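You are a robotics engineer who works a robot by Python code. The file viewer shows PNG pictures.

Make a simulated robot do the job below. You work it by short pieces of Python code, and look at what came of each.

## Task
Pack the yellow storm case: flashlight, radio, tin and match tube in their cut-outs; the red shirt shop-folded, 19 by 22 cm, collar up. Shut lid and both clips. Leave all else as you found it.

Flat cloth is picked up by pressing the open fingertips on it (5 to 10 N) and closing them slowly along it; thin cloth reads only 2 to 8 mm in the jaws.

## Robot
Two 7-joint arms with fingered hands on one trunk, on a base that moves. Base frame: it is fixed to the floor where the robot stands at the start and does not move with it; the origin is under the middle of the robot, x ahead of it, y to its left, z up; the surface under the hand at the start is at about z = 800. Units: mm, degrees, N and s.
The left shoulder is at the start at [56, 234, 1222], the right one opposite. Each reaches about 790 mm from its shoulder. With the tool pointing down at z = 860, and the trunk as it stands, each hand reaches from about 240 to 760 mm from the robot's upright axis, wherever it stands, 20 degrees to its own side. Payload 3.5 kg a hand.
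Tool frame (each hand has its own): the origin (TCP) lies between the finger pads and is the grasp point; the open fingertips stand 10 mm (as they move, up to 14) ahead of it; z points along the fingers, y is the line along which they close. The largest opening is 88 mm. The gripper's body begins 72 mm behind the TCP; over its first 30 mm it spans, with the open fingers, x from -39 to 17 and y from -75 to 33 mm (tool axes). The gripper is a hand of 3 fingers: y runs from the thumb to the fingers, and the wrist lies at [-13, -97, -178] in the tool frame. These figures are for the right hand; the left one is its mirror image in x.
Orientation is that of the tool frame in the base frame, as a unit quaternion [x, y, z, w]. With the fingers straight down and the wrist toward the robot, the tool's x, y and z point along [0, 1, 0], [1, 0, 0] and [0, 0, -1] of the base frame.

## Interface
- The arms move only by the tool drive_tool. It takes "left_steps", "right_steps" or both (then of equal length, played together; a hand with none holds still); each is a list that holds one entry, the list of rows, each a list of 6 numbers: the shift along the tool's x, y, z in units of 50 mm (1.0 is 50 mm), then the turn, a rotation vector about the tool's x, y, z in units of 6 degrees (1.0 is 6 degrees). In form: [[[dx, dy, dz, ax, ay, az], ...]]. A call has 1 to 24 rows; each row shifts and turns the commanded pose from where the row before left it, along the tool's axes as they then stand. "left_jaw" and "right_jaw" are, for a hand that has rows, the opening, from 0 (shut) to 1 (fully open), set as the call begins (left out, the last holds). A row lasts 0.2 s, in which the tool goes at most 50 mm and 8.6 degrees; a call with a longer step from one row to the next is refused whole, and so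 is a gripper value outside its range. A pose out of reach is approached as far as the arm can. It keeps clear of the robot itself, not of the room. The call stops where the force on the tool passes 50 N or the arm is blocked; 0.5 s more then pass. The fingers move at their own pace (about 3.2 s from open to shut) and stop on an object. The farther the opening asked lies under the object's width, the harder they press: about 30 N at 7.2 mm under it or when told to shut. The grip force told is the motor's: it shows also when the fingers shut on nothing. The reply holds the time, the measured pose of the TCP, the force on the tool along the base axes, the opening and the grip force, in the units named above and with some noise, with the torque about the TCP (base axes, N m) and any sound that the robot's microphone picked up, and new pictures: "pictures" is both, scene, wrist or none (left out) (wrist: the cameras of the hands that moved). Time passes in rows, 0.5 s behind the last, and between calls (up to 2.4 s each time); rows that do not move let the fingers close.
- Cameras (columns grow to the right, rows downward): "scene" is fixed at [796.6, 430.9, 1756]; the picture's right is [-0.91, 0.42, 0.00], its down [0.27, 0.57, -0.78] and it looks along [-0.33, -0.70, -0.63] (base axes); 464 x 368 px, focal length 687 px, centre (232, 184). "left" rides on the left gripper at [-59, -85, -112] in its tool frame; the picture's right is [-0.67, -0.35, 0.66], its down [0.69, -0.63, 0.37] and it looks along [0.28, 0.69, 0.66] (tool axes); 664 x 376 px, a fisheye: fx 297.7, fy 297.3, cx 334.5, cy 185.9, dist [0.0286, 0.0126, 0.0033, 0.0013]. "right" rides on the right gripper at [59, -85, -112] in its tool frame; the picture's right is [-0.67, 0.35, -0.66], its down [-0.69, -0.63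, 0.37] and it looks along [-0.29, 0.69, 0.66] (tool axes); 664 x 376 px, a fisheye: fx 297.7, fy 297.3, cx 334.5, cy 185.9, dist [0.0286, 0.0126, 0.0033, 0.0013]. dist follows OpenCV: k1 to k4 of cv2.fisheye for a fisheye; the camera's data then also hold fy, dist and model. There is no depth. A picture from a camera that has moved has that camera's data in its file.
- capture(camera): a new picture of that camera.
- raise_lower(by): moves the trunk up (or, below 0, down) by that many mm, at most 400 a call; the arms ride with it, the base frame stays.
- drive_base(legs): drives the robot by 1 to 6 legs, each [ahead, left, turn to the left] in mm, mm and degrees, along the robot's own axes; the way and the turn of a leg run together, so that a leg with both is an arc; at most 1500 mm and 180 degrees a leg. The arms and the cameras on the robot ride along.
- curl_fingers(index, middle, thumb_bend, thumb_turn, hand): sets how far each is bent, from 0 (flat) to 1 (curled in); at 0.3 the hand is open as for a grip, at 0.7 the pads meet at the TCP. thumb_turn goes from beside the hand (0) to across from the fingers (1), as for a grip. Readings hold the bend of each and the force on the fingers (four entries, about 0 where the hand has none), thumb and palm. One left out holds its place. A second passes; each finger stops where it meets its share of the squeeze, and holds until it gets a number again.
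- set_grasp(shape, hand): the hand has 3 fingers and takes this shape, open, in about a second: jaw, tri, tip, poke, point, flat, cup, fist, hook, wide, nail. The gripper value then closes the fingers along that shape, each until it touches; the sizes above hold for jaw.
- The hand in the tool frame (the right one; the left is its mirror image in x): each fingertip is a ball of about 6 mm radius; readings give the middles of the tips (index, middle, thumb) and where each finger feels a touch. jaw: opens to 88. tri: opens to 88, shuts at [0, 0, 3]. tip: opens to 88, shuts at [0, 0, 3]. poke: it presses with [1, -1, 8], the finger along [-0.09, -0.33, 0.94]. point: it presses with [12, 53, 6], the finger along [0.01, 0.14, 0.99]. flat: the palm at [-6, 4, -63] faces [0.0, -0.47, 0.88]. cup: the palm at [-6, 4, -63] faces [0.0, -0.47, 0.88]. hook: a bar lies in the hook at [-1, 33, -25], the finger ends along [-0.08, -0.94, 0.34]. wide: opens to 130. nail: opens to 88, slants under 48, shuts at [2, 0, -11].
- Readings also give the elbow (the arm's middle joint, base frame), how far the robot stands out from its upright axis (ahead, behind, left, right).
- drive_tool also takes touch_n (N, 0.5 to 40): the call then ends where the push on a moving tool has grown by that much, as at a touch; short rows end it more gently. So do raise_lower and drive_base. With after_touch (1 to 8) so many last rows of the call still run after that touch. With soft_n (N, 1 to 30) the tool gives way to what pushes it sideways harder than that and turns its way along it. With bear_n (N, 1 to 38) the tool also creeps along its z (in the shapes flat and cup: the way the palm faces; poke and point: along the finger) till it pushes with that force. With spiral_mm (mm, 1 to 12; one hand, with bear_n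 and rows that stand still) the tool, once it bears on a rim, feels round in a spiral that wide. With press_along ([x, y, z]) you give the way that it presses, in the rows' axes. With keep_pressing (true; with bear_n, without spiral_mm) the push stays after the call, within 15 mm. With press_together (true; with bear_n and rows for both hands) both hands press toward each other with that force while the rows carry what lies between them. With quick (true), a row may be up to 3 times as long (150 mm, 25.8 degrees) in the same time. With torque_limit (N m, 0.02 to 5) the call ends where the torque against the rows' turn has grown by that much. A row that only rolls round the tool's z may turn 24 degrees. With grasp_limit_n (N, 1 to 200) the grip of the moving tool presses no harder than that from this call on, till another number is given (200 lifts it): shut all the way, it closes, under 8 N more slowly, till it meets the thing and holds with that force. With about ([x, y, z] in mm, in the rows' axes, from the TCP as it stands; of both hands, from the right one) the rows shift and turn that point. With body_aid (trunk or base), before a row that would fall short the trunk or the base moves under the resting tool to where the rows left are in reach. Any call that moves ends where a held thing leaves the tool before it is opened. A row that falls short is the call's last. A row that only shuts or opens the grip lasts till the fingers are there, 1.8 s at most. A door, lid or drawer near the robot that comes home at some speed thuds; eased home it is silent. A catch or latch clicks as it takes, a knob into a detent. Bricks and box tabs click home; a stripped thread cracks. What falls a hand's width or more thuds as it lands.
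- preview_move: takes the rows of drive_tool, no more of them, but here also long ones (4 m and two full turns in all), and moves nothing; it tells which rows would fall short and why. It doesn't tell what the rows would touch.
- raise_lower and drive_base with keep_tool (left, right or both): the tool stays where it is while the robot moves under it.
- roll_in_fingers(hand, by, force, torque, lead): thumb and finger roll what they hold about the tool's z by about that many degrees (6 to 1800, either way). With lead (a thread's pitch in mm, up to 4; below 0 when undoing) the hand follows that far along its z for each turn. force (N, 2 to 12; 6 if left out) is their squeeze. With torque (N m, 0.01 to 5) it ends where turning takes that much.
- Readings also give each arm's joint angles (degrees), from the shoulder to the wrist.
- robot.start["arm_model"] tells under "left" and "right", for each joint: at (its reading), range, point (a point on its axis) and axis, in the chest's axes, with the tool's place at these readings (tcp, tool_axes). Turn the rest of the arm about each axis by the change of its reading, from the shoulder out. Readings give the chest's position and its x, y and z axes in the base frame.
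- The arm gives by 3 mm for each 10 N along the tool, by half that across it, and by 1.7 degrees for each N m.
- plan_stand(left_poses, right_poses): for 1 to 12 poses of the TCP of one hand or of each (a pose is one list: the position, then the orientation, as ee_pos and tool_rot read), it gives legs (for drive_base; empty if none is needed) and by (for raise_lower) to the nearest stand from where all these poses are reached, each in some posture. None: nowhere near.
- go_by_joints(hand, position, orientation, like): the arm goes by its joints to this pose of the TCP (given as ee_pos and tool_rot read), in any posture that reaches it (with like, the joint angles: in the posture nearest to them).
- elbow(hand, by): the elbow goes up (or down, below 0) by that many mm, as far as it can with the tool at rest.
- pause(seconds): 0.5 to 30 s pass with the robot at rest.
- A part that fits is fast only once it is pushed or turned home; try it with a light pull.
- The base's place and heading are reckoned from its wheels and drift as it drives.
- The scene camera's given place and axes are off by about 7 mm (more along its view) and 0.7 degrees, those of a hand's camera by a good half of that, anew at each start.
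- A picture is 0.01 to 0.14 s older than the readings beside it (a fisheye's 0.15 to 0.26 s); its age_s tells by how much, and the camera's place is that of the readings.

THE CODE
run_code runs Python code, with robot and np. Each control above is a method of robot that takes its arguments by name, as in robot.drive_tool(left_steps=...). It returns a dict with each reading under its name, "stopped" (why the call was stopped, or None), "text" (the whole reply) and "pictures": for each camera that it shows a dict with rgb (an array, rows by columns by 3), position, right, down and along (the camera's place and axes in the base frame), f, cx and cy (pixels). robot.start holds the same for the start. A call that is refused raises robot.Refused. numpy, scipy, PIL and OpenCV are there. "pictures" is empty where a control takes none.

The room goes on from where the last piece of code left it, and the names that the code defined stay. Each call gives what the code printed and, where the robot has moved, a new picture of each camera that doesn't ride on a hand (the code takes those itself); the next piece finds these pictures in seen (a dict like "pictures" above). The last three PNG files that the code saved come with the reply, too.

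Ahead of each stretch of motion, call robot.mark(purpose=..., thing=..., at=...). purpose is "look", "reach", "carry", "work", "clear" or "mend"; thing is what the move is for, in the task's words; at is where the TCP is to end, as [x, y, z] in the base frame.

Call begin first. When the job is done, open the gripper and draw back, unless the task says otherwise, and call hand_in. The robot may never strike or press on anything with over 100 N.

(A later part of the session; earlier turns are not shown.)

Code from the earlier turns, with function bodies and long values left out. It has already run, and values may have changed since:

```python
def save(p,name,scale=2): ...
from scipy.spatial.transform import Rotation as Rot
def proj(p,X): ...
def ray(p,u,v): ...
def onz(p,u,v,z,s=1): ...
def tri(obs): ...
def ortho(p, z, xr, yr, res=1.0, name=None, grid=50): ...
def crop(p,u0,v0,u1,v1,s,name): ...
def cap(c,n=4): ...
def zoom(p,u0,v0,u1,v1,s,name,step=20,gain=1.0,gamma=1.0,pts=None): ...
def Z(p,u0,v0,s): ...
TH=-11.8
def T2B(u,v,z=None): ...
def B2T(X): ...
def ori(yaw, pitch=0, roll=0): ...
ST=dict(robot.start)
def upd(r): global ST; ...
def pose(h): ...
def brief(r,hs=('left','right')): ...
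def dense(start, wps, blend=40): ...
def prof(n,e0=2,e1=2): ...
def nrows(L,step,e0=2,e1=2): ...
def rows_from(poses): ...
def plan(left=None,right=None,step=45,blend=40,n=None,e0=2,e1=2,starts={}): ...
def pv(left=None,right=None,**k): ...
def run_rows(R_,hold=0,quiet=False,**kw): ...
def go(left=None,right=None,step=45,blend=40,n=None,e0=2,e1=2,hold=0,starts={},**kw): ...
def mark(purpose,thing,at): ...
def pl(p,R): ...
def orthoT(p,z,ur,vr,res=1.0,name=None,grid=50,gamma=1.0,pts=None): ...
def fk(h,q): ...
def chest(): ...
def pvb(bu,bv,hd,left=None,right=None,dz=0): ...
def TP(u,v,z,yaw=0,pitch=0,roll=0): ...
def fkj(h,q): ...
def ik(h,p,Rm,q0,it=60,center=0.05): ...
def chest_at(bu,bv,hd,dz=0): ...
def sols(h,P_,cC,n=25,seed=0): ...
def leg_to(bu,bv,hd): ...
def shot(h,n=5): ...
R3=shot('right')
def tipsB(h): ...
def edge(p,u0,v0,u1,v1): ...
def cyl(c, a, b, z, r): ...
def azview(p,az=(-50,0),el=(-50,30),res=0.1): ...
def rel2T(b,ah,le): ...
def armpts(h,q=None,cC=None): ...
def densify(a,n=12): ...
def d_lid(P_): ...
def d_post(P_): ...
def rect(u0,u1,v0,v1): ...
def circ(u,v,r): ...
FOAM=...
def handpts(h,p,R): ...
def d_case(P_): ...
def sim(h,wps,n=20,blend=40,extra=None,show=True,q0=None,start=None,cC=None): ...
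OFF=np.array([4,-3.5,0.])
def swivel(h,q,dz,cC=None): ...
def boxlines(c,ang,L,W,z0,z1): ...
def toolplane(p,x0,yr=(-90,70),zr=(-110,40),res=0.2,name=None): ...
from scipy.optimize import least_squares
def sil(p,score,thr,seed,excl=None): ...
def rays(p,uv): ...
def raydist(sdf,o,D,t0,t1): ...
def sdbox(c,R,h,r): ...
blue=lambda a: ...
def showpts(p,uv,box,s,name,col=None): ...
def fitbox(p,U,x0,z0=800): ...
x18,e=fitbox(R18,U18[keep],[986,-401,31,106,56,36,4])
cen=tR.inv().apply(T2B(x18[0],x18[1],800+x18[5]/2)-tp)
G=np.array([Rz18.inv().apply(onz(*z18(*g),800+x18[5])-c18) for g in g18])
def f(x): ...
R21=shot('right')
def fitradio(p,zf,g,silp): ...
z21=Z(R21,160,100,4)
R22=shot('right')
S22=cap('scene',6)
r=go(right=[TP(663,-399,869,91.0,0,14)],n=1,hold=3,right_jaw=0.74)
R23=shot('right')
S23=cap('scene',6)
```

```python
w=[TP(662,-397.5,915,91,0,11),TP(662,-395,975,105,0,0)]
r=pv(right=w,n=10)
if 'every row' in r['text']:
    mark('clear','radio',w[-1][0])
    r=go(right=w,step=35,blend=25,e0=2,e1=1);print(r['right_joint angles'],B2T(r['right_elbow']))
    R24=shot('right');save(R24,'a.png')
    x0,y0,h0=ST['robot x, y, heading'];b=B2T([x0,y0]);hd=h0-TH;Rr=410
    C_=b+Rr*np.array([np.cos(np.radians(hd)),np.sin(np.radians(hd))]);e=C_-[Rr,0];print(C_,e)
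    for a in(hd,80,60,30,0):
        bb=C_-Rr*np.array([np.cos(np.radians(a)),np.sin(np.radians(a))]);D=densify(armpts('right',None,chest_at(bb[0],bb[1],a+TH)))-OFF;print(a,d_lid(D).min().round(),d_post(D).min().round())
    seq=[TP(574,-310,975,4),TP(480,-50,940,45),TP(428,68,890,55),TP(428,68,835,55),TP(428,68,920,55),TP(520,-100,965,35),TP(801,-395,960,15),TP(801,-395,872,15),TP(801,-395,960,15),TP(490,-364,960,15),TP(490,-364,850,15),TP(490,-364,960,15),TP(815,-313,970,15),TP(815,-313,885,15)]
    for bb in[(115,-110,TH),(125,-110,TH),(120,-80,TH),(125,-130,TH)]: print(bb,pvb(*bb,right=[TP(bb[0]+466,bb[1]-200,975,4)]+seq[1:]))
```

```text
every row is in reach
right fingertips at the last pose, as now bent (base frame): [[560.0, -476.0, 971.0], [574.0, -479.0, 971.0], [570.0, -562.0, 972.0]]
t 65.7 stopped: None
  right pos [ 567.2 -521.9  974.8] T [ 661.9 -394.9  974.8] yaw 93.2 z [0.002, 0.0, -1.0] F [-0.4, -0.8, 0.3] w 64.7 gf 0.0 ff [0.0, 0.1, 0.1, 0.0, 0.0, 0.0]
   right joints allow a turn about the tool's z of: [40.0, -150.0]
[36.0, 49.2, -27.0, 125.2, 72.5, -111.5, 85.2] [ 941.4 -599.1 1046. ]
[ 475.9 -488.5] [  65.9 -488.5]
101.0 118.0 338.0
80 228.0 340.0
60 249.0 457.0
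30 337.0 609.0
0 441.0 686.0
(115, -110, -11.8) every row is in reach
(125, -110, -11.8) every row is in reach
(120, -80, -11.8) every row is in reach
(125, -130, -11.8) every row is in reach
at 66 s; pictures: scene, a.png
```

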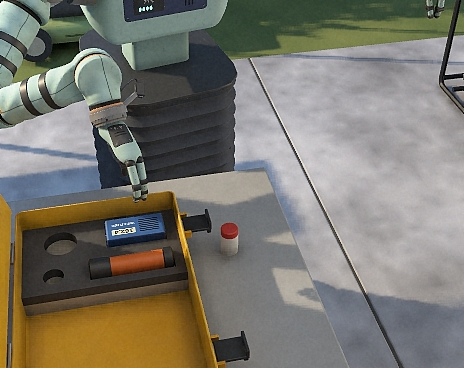

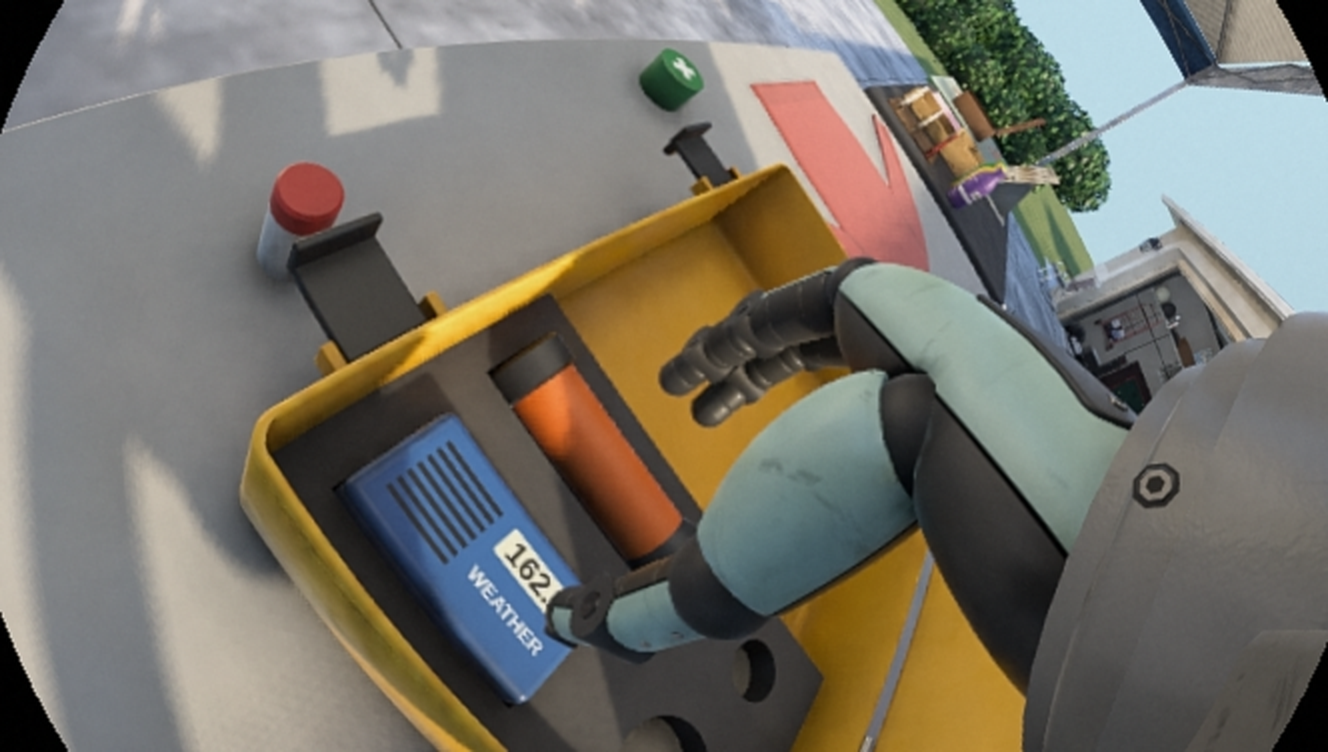

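```python
mark('reach','tin',T2B(591,-305,975))
legs=[[0.,float(Rr*np.radians(hd)),float(-hd)],[float(125-e[0]),float(-105-e[1]),0.]];print(legs)
r=upd(robot.drive_base(legs=legs));brief(r);print(B2T(r['robot x, y, heading'][:2]),r['robot x, y, heading'][2]-TH)
R25=shot('right');L25=shot('left');S25=cap('scene',5);save(R25,'a.png')
orthoT(R25,856,(540,920),(-500,-230),0.35,'b.png',20,.6,pts=FOAM)
orthoT(L25,800,(330,950),(-200,800),0.8,'c.png',50,.8)
```

```text
[[0.0, 722.7408432508519, -101.0], [59.11279558234003, 383.5471885376855, 0.0]]
t 72.9 stopped: None
  left pos [ 611.5  157.5 1200.1] T [ 566.4  279.2 1200.1] yaw -8.2 z [-0.002, -0.004, -1.0] F [-0.6, -0.7, -0.8] w 87.6 gf 0.1 ff [0.0, 0.0, 0.1, 0.0, 0.0, 0.0]
  right pos [ 513.9 -420.9  975. ] T [ 589.1 -306.9  975. ] yaw -8.8 z [-0.0, -0.003, -1.0] F [-0.9, -0.1, 1.1] w 64.7 gf 0.0 ff [0.0, 0.0, 0.0, 0.0, 0.0, 0.0]
   cut short: leg 1
[130.3 -96.5] -1.0999999999999996
at 73 s; pictures: scene, a.png, b.png, c.png
```

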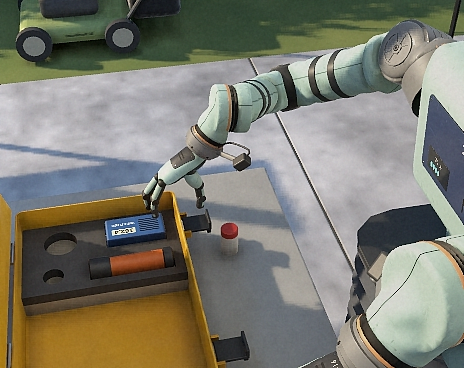

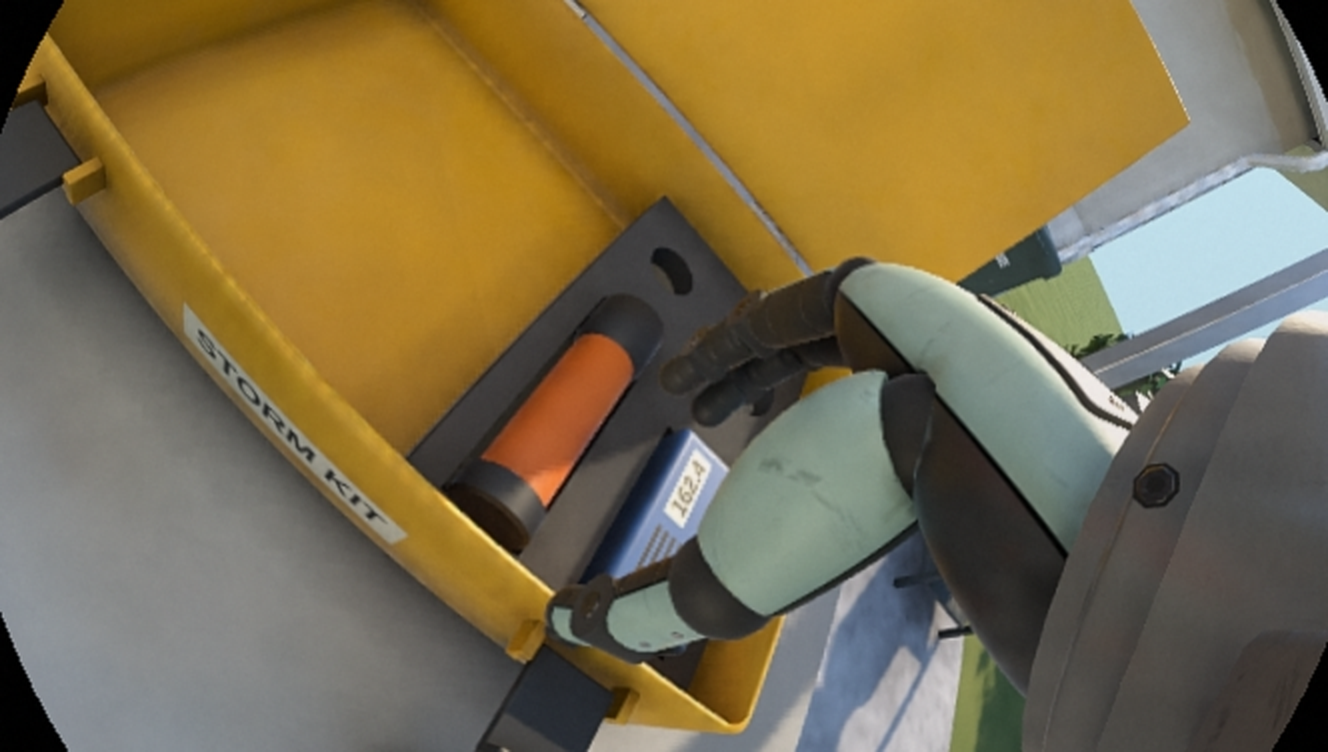

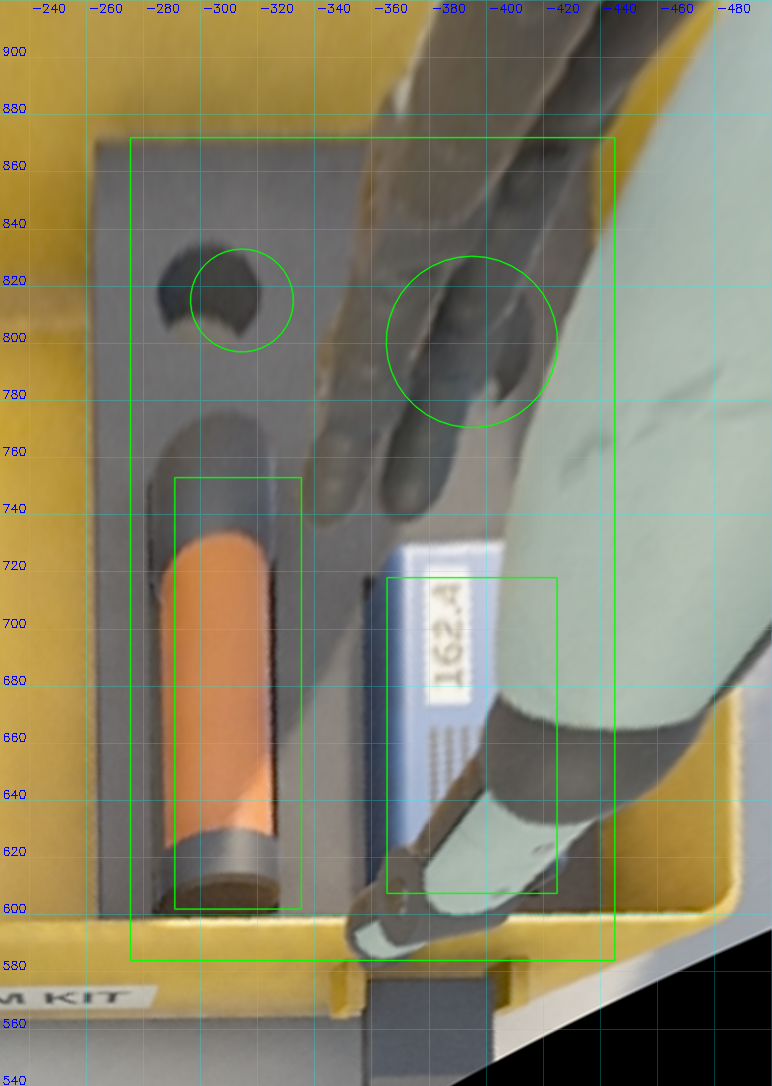

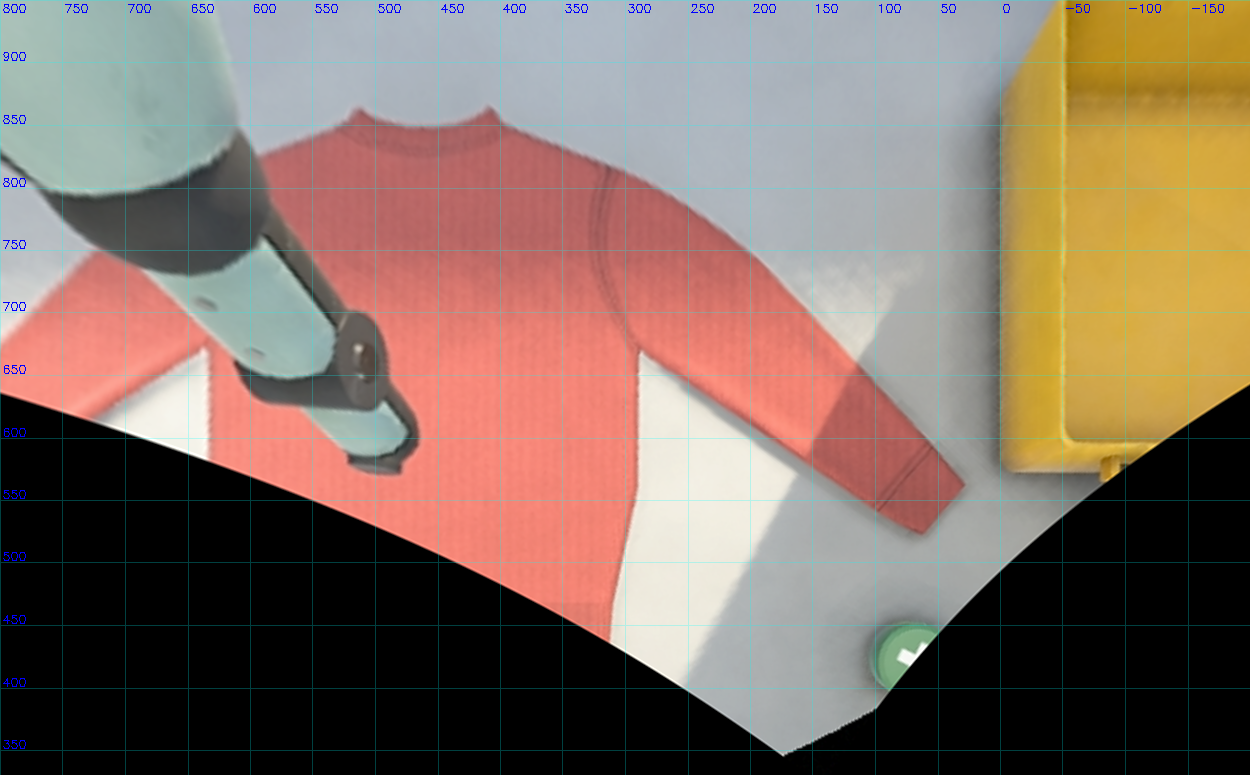

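```python
green=lambda a:(a[...,1]-a[...,0])/(a.sum(2)+30)
def sdcyl(c,ax,rad,h,r):
    def f(X):
        d=X-c;z=d@ax;q=np.stack([np.linalg.norm(d-z[:,None]*ax,axis=1)-(rad-r),np.abs(z)-(h/2-r)],1)
        return np.linalg.norm(np.maximum(q,0),axis=1)+np.minimum(q.max(1),0)-r
    return f
def fitcyl(obs,x0,z0=800,rr=2.0):
    Ds=[(np.array(p['position']),rays(p,U)) for p,U in obs]
    def f(x): return np.concatenate([raydist(sdcyl(T2B(x[0],x[1],z0+x[3]/2),np.array([0,0,1.]),x[2],x[3],rr),o,D,40,600) for o,D in Ds])
    s=least_squares(f,x0,loss='soft_l1',f_scale=.3,diff_step=1e-4);return s.x,np.median(np.abs(s.fun))
U3=sil(R3,green,.09,[(110,90)]);print(fitcyl([(R3,U3)],[424,67,28,50]))
showpts(R3,U3,(70,20,190,140),7,'a.png')
OFF=np.array([0.5,9.5,0.])
w=[TP(500,-60,950,40),TP(430,70,915,55),TP(425,76,890,55)]
o=sim('right',w,8,60);r=pv(right=w+[TP(425,76,838,55)],n=20,blend=60)
```

```text
(array([432.9,  76. ,  28.4,  36. ]), np.float64(0.5721004359435498))
[ 589. -307.  975.] [  36.   50.  -28.  124.   72. -109.   85.] e0 elb [ 331. -539. 1053.] arm-lid 407 post 825 | hand-lid 258 case 69
[ 570. -255.  970.] [  40.   47.  -34.  127.   71. -110.   85.] e0 elb [ 348. -521. 1046.] arm-lid 421 post 863 | hand-lid 274 case 64
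[ 552. -204.  965.] [  43.   42.  -41.  128.   70. -110.   85.] e0 elb [ 366. -496. 1040.] arm-lid 434 post 872 | hand-lid 290 case 59
[ 533. -152.  959.] [  47.   36.  -47.  127.   68. -110.   84.] e0 elb [ 384. -466. 1035.] arm-lid 446 post 880 | hand-lid 308 case 53
[ 514. -100.  954.] [  50.   30.  -52.  125.   67. -108.   82.] e0 elb [ 401. -431. 1032.] arm-lid 458 post 880 | hand-lid 326 case 48
[493. -50. 946.] [  53.   23.  -57.  122.   64. -106.   79.] e0 elb [ 411. -394. 1028.] arm-lid 470 post 886 | hand-lid 348 case 51
[469.  -2. 934.] [  55.   16.  -62.  117.   62. -103.   77.] e0 elb [ 416. -355. 1025.] arm-lid 483 post 901 | hand-lid 373 case 70
[443.  45. 922.] [ 56.   9. -67. 111.  58. -99.  75.] e0 elb [ 415. -315. 1023.] arm-lid 488 post 922 | hand-lid 407 case 117
[425.  76. 890.] [ 55.   4. -71. 105.  53. -93.  72.] e0 elb [ 404. -292. 1013.] arm-lid 496 post 944 | hand-lid 431 case 146
every row is in reach
right fingertips at the last pose, as now bent (base frame): [[457.0, 17.0, 834.0], [466.0, 7.0, 835.0], [403.0, -40.0, 836.0]]
at 73 s; pictures: scene, a.png
```

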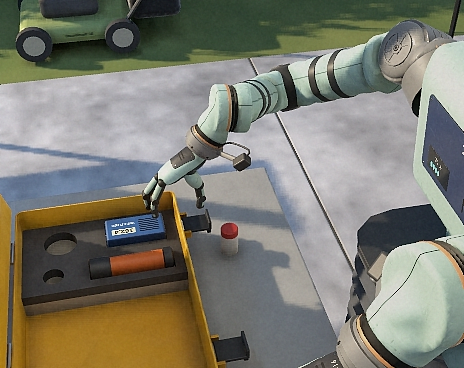

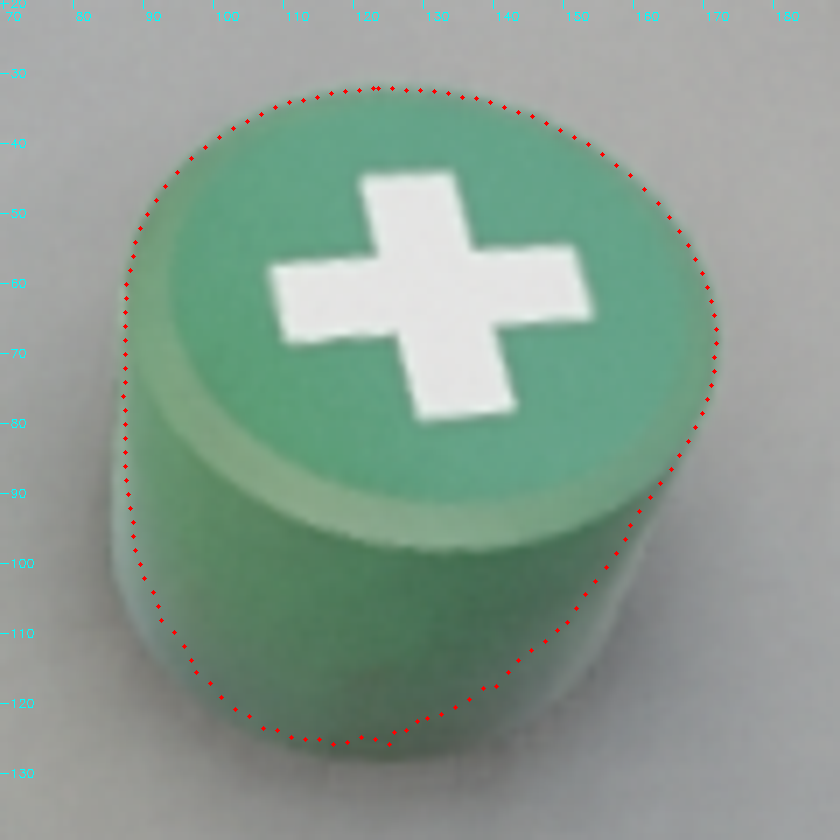

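```python
z3=Z(R3,70,20,7)
U=np.array([z3(*a)[1:] for a in[(380,87),(560,124),(680,225),(718,335),(690,440),(650,510),(600,635),(550,700),(480,742),(380,762),(260,742),(170,675),(115,580),(112,480),(122,320),(140,225),(220,135)]])
xt,e=fitcyl([(R3,U)],[424,67,28,50],rr=3);print(xt,e)
mark('reach','tin',T2B(xt[0]-2,xt[1]+9,836))
w=[TP(500,-60,950,40),TP(xt[0]+3,xt[1]+3,915,55),TP(xt[0]-2,xt[1]+9,885,55)]
r=go(right=w,blend=60,right_jaw=0.95,hold=1)
R26=shot('right');zoom(R26,150,130,430,376,5,'a.png',gamma=.6,step=10)
```

```text
[429.5  73.3  28.   41.1] 0.23899024551315318
t 76.0 stopped: None
  right pos [435.3  -6.8 885.3] T [427.5  82.4 885.3] yaw 43.0 z [0.002, -0.001, -1.0] F [-0.5, 0.4, 1.6] w 81.2 gf 0.1 ff [0.0, 0.1, 0.0, 0.1, 0.0, 0.1]
   right joints allow a turn about the tool's z of: [30.0, -120.0]
at 76 s; pictures: scene, a.png
```

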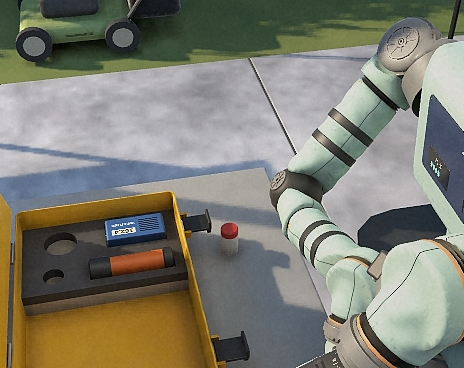

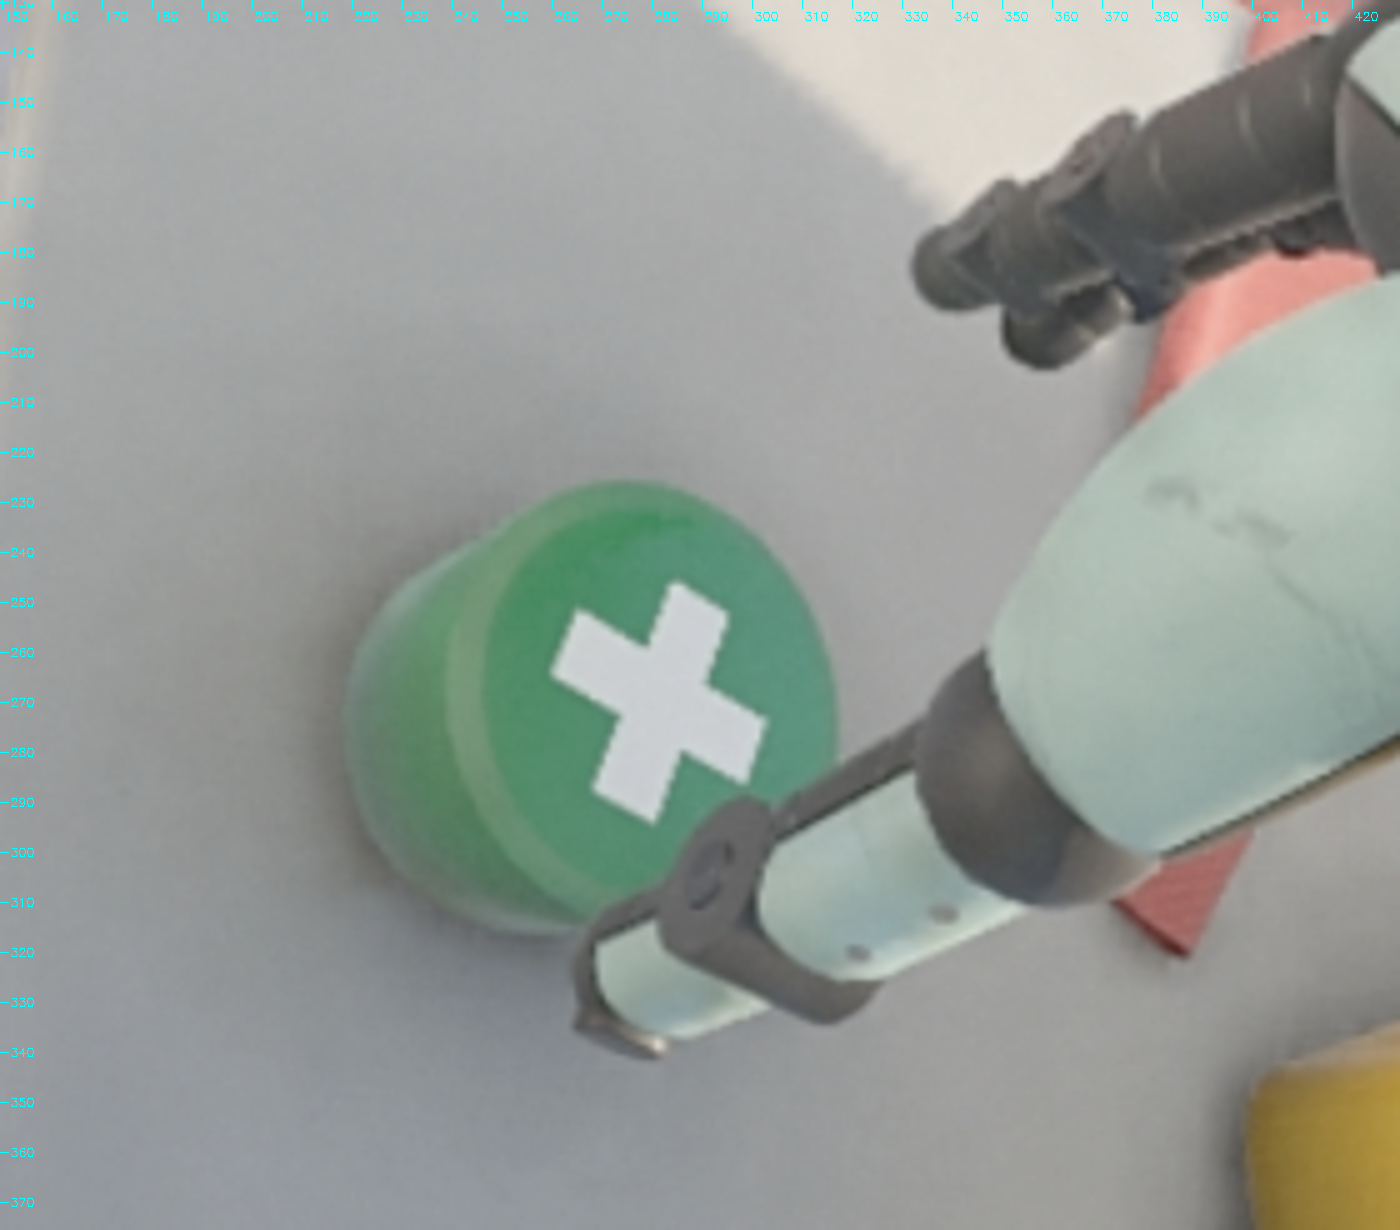

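```python
z26=Z(R26,150,130,5)
U=np.array([z26(*a)[1:] for a in[(630,480),(720,507),(795,585),(830,670),(838,740),(560,495),(480,540),(400,590),(355,655),(342,720),(358,805),(400,870),(470,922),(540,938)]])
xt,e=fitcyl([(R26,U)],[427,82,28,41],rr=3);print(xt,e)
print('cross centre',B2T(onz(*z26(663,699),800+xt[3])))
```

```text
[429.6  74.4  28.7  39.6] 0.21594683426707872
cross centre [429.1  74.4 839.6]
at 76 s; pictures: none, as the robot has not moved
```

```python
mark('reach','tin',T2B(427.6,74.5,830))
r=go(right=[TP(427.6,74.5,862,55),TP(427.6,74.5,830,55)],step=22,e0=1,e1=2,blend=12)
r=run_rows({'right':[[0.]*6]},right_jaw=0.0,grasp_limit_n=22)
if r['right_finger forces'][4]<15: r=upd(robot.pause(seconds=0.6));brief(r,('right',))
print(r['right_fingertips'],r.get('right_touch'))
R27=shot('right');zoom(R27,190,140,420,350,5,'a.png',gamma=.6,step=10)
```

```text
t 77.3 stopped: None
  right pos [434.  -14.8 829.5] T [427.9  74.3 829.5] yaw 43.5 z [-0.001, -0.002, -1.0] F [-0.8, 0.3, 1.8] w 81.2 gf 0.1 ff [0.1, 0.0, 0.0, 0.0, 0.0, 0.0]
   right joints allow a turn about the tool's z of: [30.0, -110.0]
t 79.2 stopped: None
  right pos [434.2 -14.4 830.6] T [428.   74.7 830.6] yaw 43.5 z [-0.001, -0.002, -1.0] F [-0.6, 0.6, 3.8] w 54.0 gf 22.0 ff [12.9, 8.7, 0.0, 0.0, 19.9, 0.0]
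   right joints allow a turn about the tool's z of: [30.0, -110.0]
[[4.8, 35.2, 6.9], [-10.2, 32.7, 2.8], [0.0, -30.1, 2.8]] [[4.1, 27.3, -8.7], [-8.3, 30.4, 2.9], [0.0, -26.4, 3.3]]
at 79 s; pictures: scene, a.png
```

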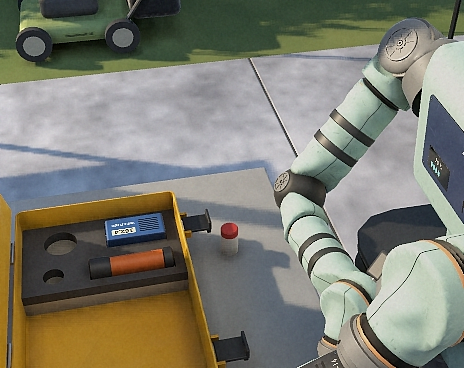

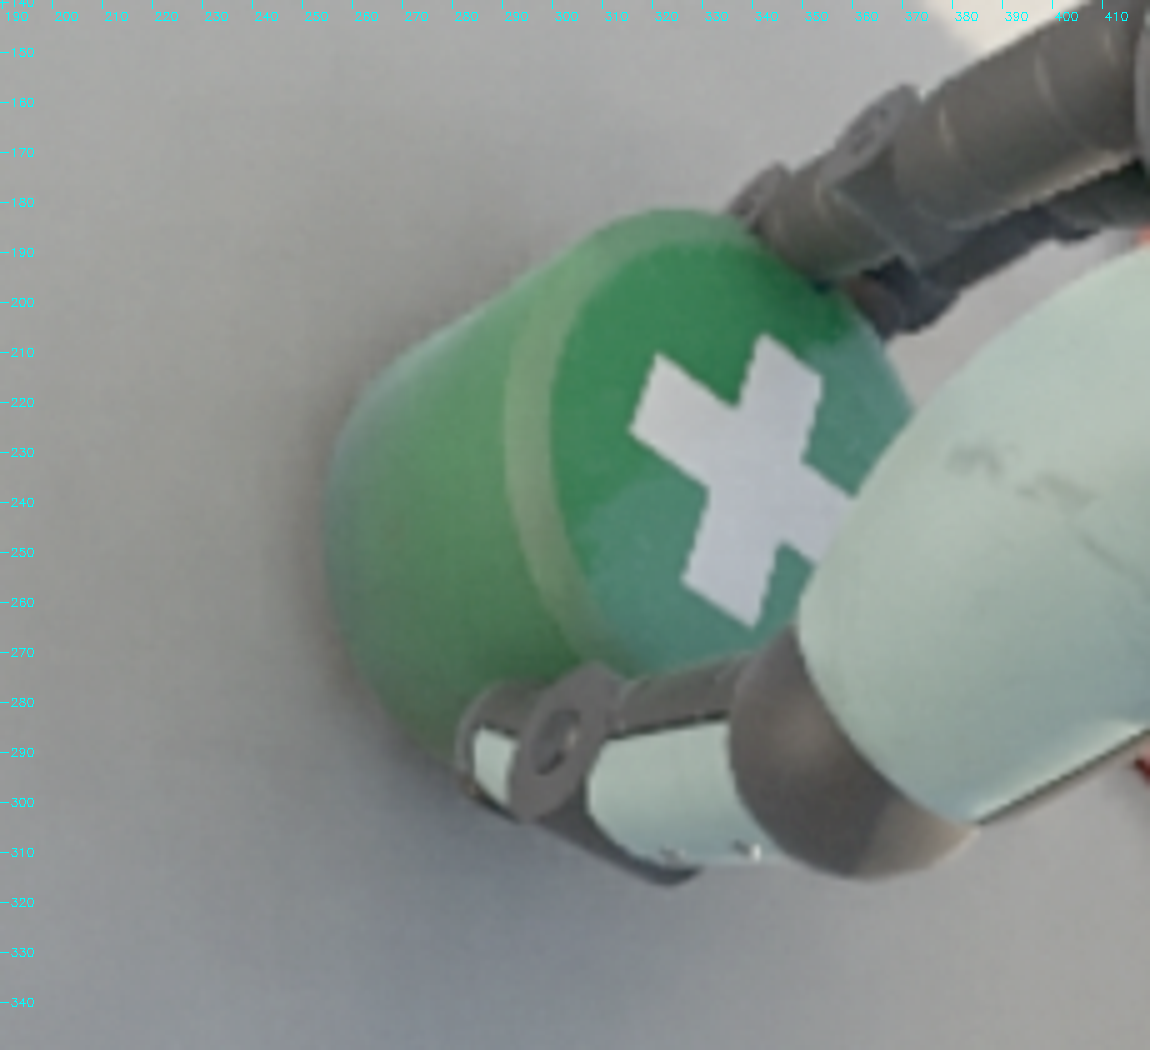

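```python
mark('carry','tin',T2B(800,-386,867))
r=go(right=[TP(428,74,858,55)],step=15,e0=1,e1=1,hold=1)
print(r['right_fingertips'],r.get('right_touch'))
R28=shot('right');zoom(R28,190,140,420,350,5,'a.png',gamma=.6,step=10)
```

```text
t 80.1 stopped: None
  right pos [434.1 -15.3 857.3] T [428.1  73.8 857.3] yaw 43.1 z [0.002, 0.004, -1.0] F [-0.2, 0.5, -0.5] w 54.0 gf 21.5 ff [12.3, 8.1, 0.0, 0.0, 19.1, 0.0]
   right joints allow a turn about the tool's z of: [30.0, -120.0]
[[4.8, 35.2, 6.9], [-9.9, 34.0, 2.6], [0.0, -30.1, 2.8]] [[5.2, 28.3, -8.2], [-7.8, 30.6, 2.4], [0.1, -25.7, 3.0]]
at 80 s; pictures: scene, a.png
```

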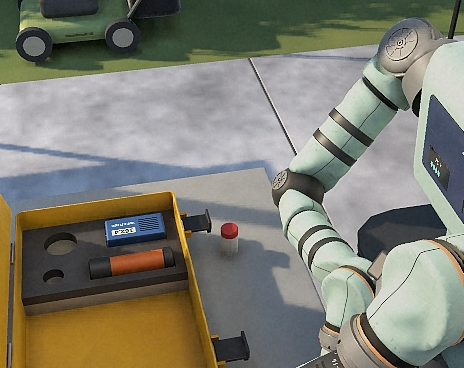

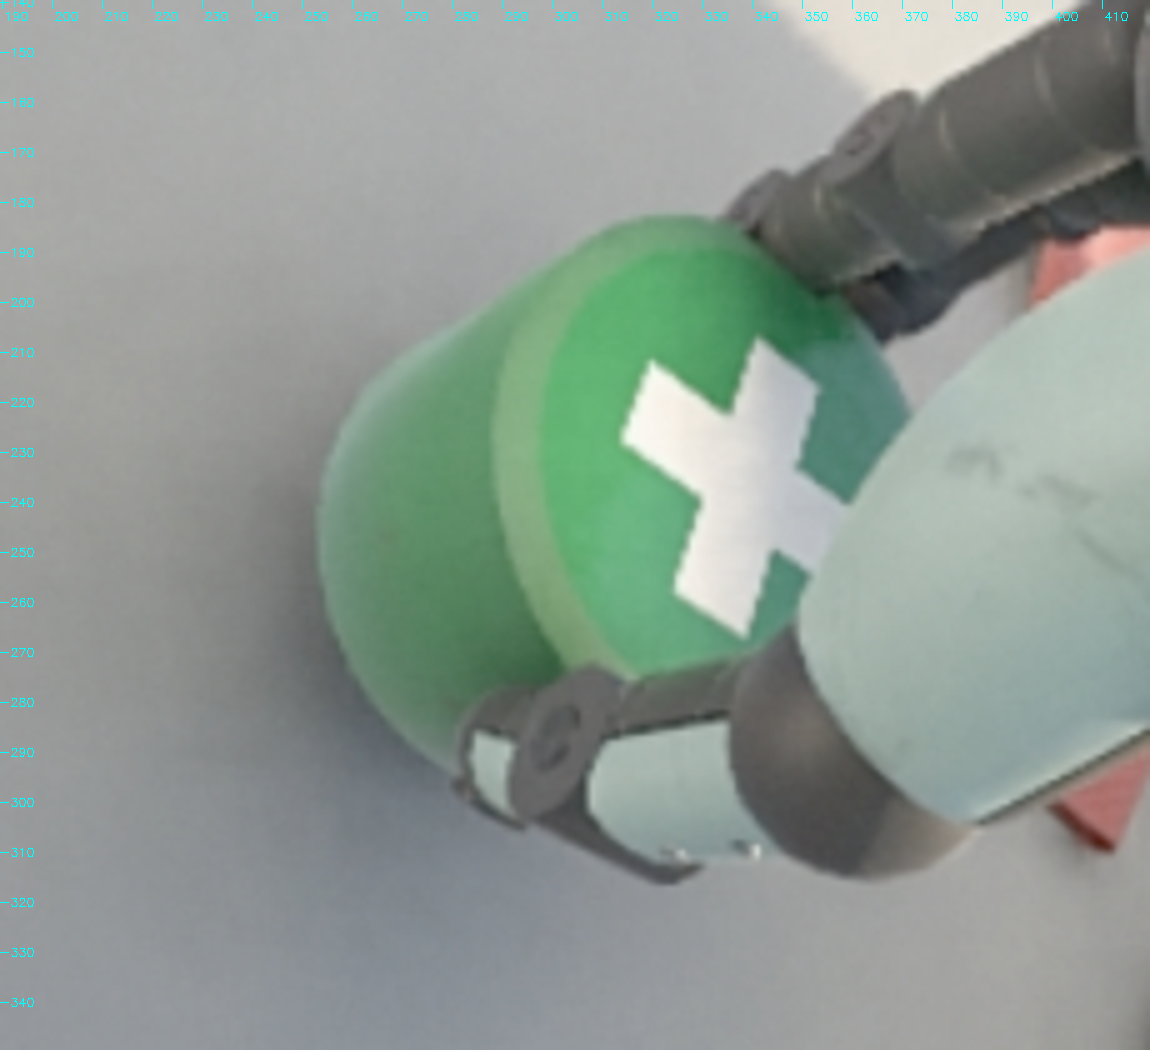

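```python
w=[TP(440,55,935,52),TP(560,-130,972,38),TP(790,-380,960,25),TP(799,-386,925,25),TP(799,-386,893,25)]
o=sim('right',w,8,60);r=pv(right=w,n=24,blend=50)
if 'every row' in r['text']:
    r=go(right=w,step=42,blend=50,e1=3,hold=1);print(r['right_fingertips'],r.get('right_touch'))
    R29=shot('right');S29=cap('scene',6);zoom(R29,190,140,420,350,5,'a.png',gamma=.5,step=10);zoom(S29,20,170,130,290,9,'b.png',gamma=.7)
```

```text
[428.  74. 857.] [ 48.   3. -70. 101.  46. -89.  64.] e0 elb [ 376. -296.  984.] arm-lid 500 post 965 | hand-lid 424 case 130
[447.  44. 931.] [  52.    6.  -62.  111.   59. -105.   72.] e0 elb [ 398. -307. 1004.] arm-lid 497 post 941 | hand-lid 404 case 115
[492. -26. 951.] [  52.   18.  -55.  118.   65. -106.   72.] e0 elb [ 408. -367. 1017.] arm-lid 468 post 902 | hand-lid 352 case 57
[540. -99. 965.] [  51.   30.  -47.  120.   71. -103.   68.] e0 elb [ 405. -429. 1037.] arm-lid 430 post 877 | hand-lid 306 case 59
[ 595. -168.  970.] [ 50.  39. -41. 114.  74. -95.  58.] e0 elb [ 394. -474. 1056.] arm-lid 382 post 845 | hand-lid 253 case 64
[ 656. -234.  967.] [ 49.  43. -36. 103.  77. -86.  44.] e0 elb [ 388. -496. 1070.] arm-lid 325 post 786 | hand-lid 193 case 61
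[ 716. -299.  964.] [ 52.  45. -33.  87.  81. -80.  29.] e0 elb [ 394. -499. 1083.] arm-lid 269 post 702 | hand-lid 133 case 58
[ 776. -365.  961.] [ 58.  42. -30.  64.  84. -75.  12.] e0 elb [ 416. -481. 1102.] arm-lid 212 post 617 | hand-lid 73 case 55
[ 799. -386.  893.] [ 59.  35. -28.  43.  81. -65.  -6.] e0 elb [ 430. -446. 1090.] arm-lid 173 post 587 | hand-lid 34 case 0
every row is in reach
right fingertips at the last pose, as now bent (base frame): [[735.0, -529.0, 887.0], [738.0, -544.0, 890.0], [673.0, -549.0, 890.0]]
t 85.0 stopped: None
  right pos [ 702.5 -541.9  892.6] T [ 798.5 -386.8  892.6] yaw 13.2 z [-0.001, -0.004, -1.0] F [0.6, 0.9, 1.0] w 53.8 gf 21.7 ff [11.8, 8.1, 0.0, 0.0, 18.5, 0.0]
   right joints allow a turn about the tool's z of: [90.0, -20.0]
[[5.4, 35.3, 6.5], [-9.2, 33.7, 4.0], [1.4, -28.7, 3.1]] [[6.0, 28.2, -8.1], [-8.1, 31.7, 3.0], [0.1, -26.4, 2.8]]
at 85 s; pictures: scene, a.png, b.png
```

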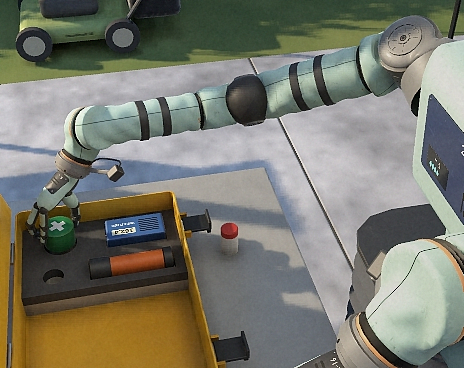

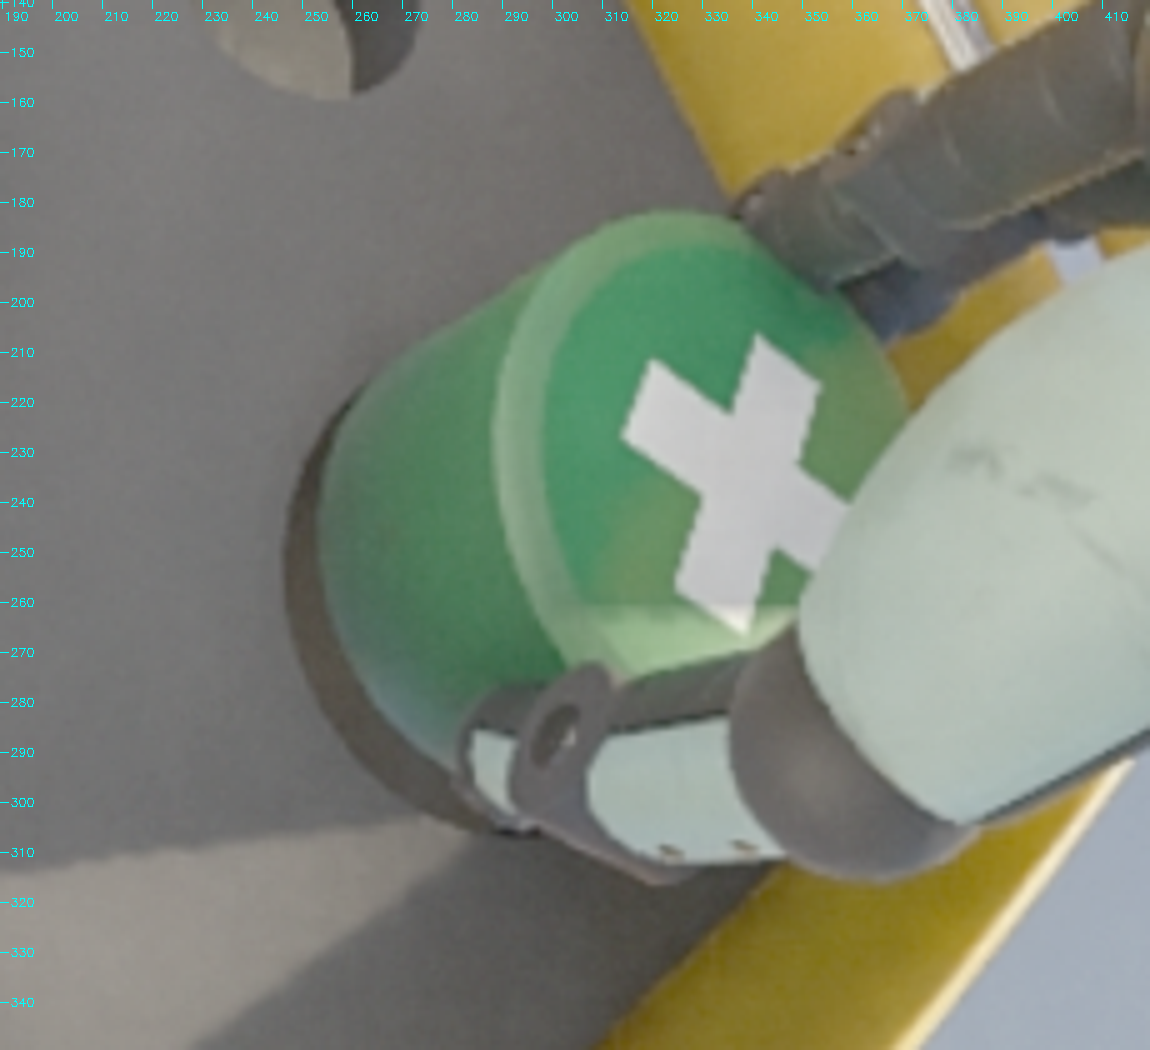

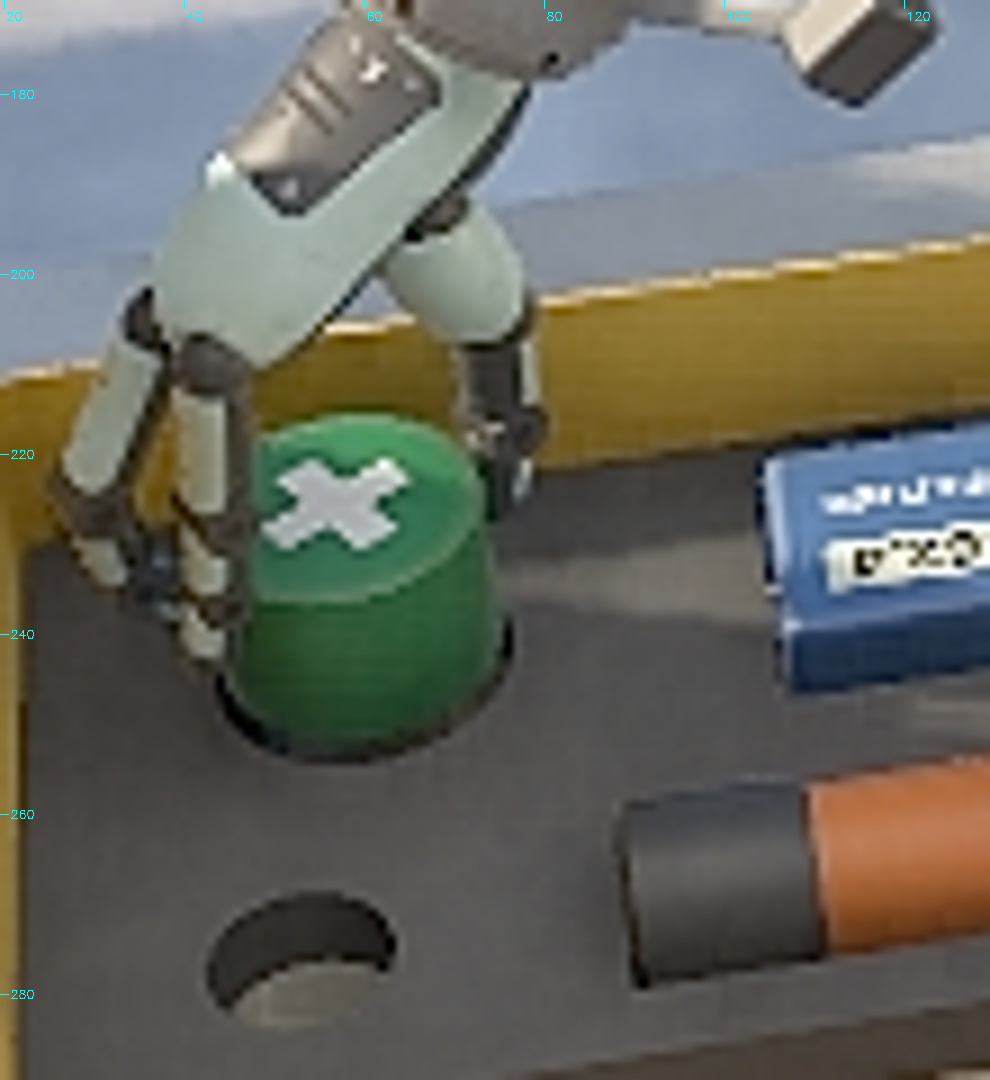

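```python
def fitcirc(P2,r=None):
    P2=np.array(P2)
    f=(lambda x:np.hypot(*(P2-x[:2]).T)-(x[2] if r is None else r))
    s=least_squares(f,np.r_[P2.mean(0)+[20,0],25.] if r is None else P2.mean(0)+[20,0]);return s.x,np.abs(s.fun).max()
def fitheld(p,U,c0,rad,h,rr,zfix=None,tilt=True):
    D=rays(p,U);o=np.array(p['position'])
    def f(x):
        ax=np.r_[T2B(x[3],x[4]),1];ax/=np.linalg.norm(ax);cb=T2B(*x[:3])
        e=raydist(sdcyl(cb+ax*h/2,ax,rad,h,rr),o,D,40,1700)
        return np.r_[e,(x[2]-zfix)*1.0 if zfix else 0,x[3:]*(3 if tilt else 300)]
    s=least_squares(f,np.r_[c0,.001,.001],loss='soft_l1',f_scale=.3,x_scale=[1,1,1,.02,.02]);return s.x[:3],np.degrees(s.x[3:]),np.abs(s.fun).round(1)
z27=Z(R27,190,140,5);z29=Z(R29,190,140,5);s29=Z(S29,20,170,9)
U=np.array([z27(*a)[1:] for a in[(675,208),(730,216),(600,228),(540,270),(460,322),(385,373),(340,440),(323,520),(335,615),(372,695),(430,760),(870,318),(905,385)]])
x,e=fitcyl([(R27,U)],[429,74,28,40],rr=3);print('on table',x,e)
U=np.array([z29(*a)[1:] for a in[(675,210),(725,217),(595,232),(535,274),(455,325),(380,376),(336,440),(317,525),(330,617),(368,700),(425,762),(870,320),(903,385)]])
print(fitheld(R29,U,[800,-386,861],x[2],x[3],3,zfix=892.6-31.3))
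H=[B2T(onz(*z29(*a),856))[:2] for a in[(360,388),(320,432),(293,490),(283,555),(290,635),(318,710),(365,775),(425,819),(480,835)]]
print('hole',fitcirc(H),fitcirc(H,30.3))
U=np.array([s29(*a)[1:] for a in[(360,413),(430,428),(475,470),(490,560),(497,640),(475,690),(420,728),(350,742),(280,730),(240,690),(300,420)]])
print('scene tin',fitheld(S29,U,[797,-390,861],x[2],x[3],3,zfix=861.3+2,tilt=False))
H=[B2T(onz(*s29(*a),858))[:2] for a in[(217,685),(235,725),(280,752),(345,764),(420,750),(480,710),(512,660),(508,625)]]
print('scene hole',fitcirc(H),fitcirc(H,30.3))
```

```text
on table [430.6  74.8  29.1  40.5] 0.12692564747672286
(array([ 800.6, -388.6,  861.5]), array([0.6, 1.3]), array([0.3, 0.4, 0. , 0.3, 0.3, 0.1, 0.1, 0.2, 0. , 0.1, 0.1, 0.7, 0.1, 0.2, 0. , 0.1]))
hole (array([ 800. , -390.3,   30.2]), np.float64(0.24800851994383066)) (array([ 800.1, -390.3]), np.float64(0.2909388037406515))
scene tin (array([ 795.6, -390.9,  863.3]), array([-0.,  0.]), array([0.2, 0. , 0. , 0.9, 1.1, 0.5, 0.9, 0.4, 0.2, 2.1, 0.5, 0. , 0. , 0. ]))
scene hole (array([ 796. , -392.1,   30. ]), np.float64(0.6545466211619093)) (array([ 796. , -392.5]), np.float64(0.6836362208417341))
at 85 s; pictures: none, as the robot has not moved
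```

```python
r=go(right=[TP(798.5,-388.3,890,25),TP(798.5,-388.3,862,25)],step=4,e0=0,e1=0,blend=1,touch_n=5)
R30=shot('right');S30=cap('scene',6);zoom(R30,190,140,420,350,4,'a.png',gamma=.5,step=10);zoom(S30,20,170,130,290,7,'b.png',gamma=.7)
```

```text
t 87.4 stopped: stopped in row 8 (right hand): the force on the tool changed by as much as was asked; the commanded pose now lies on the row's line, as far along as the tool got
  right pos [ 703.  -543.2  867. ] T [ 799.2 -388.   867. ] yaw 13.2 z [0.001, 0.002, -1.0] F [-1.4, 0.5, 2.5] w 53.8 gf 22.6 ff [11.6, 8.7, 0.1, 0.1, 18.8, 0.0]
   right joints allow a turn about the tool's z of: [90.0, -10.0] | stopped in row 8 (right hand): the force on the tool changed by as much as was asked; the commanded pose now lies on the row's line, as far along as the tool got
at 87 s; pictures: scene, a.png, b.png
```

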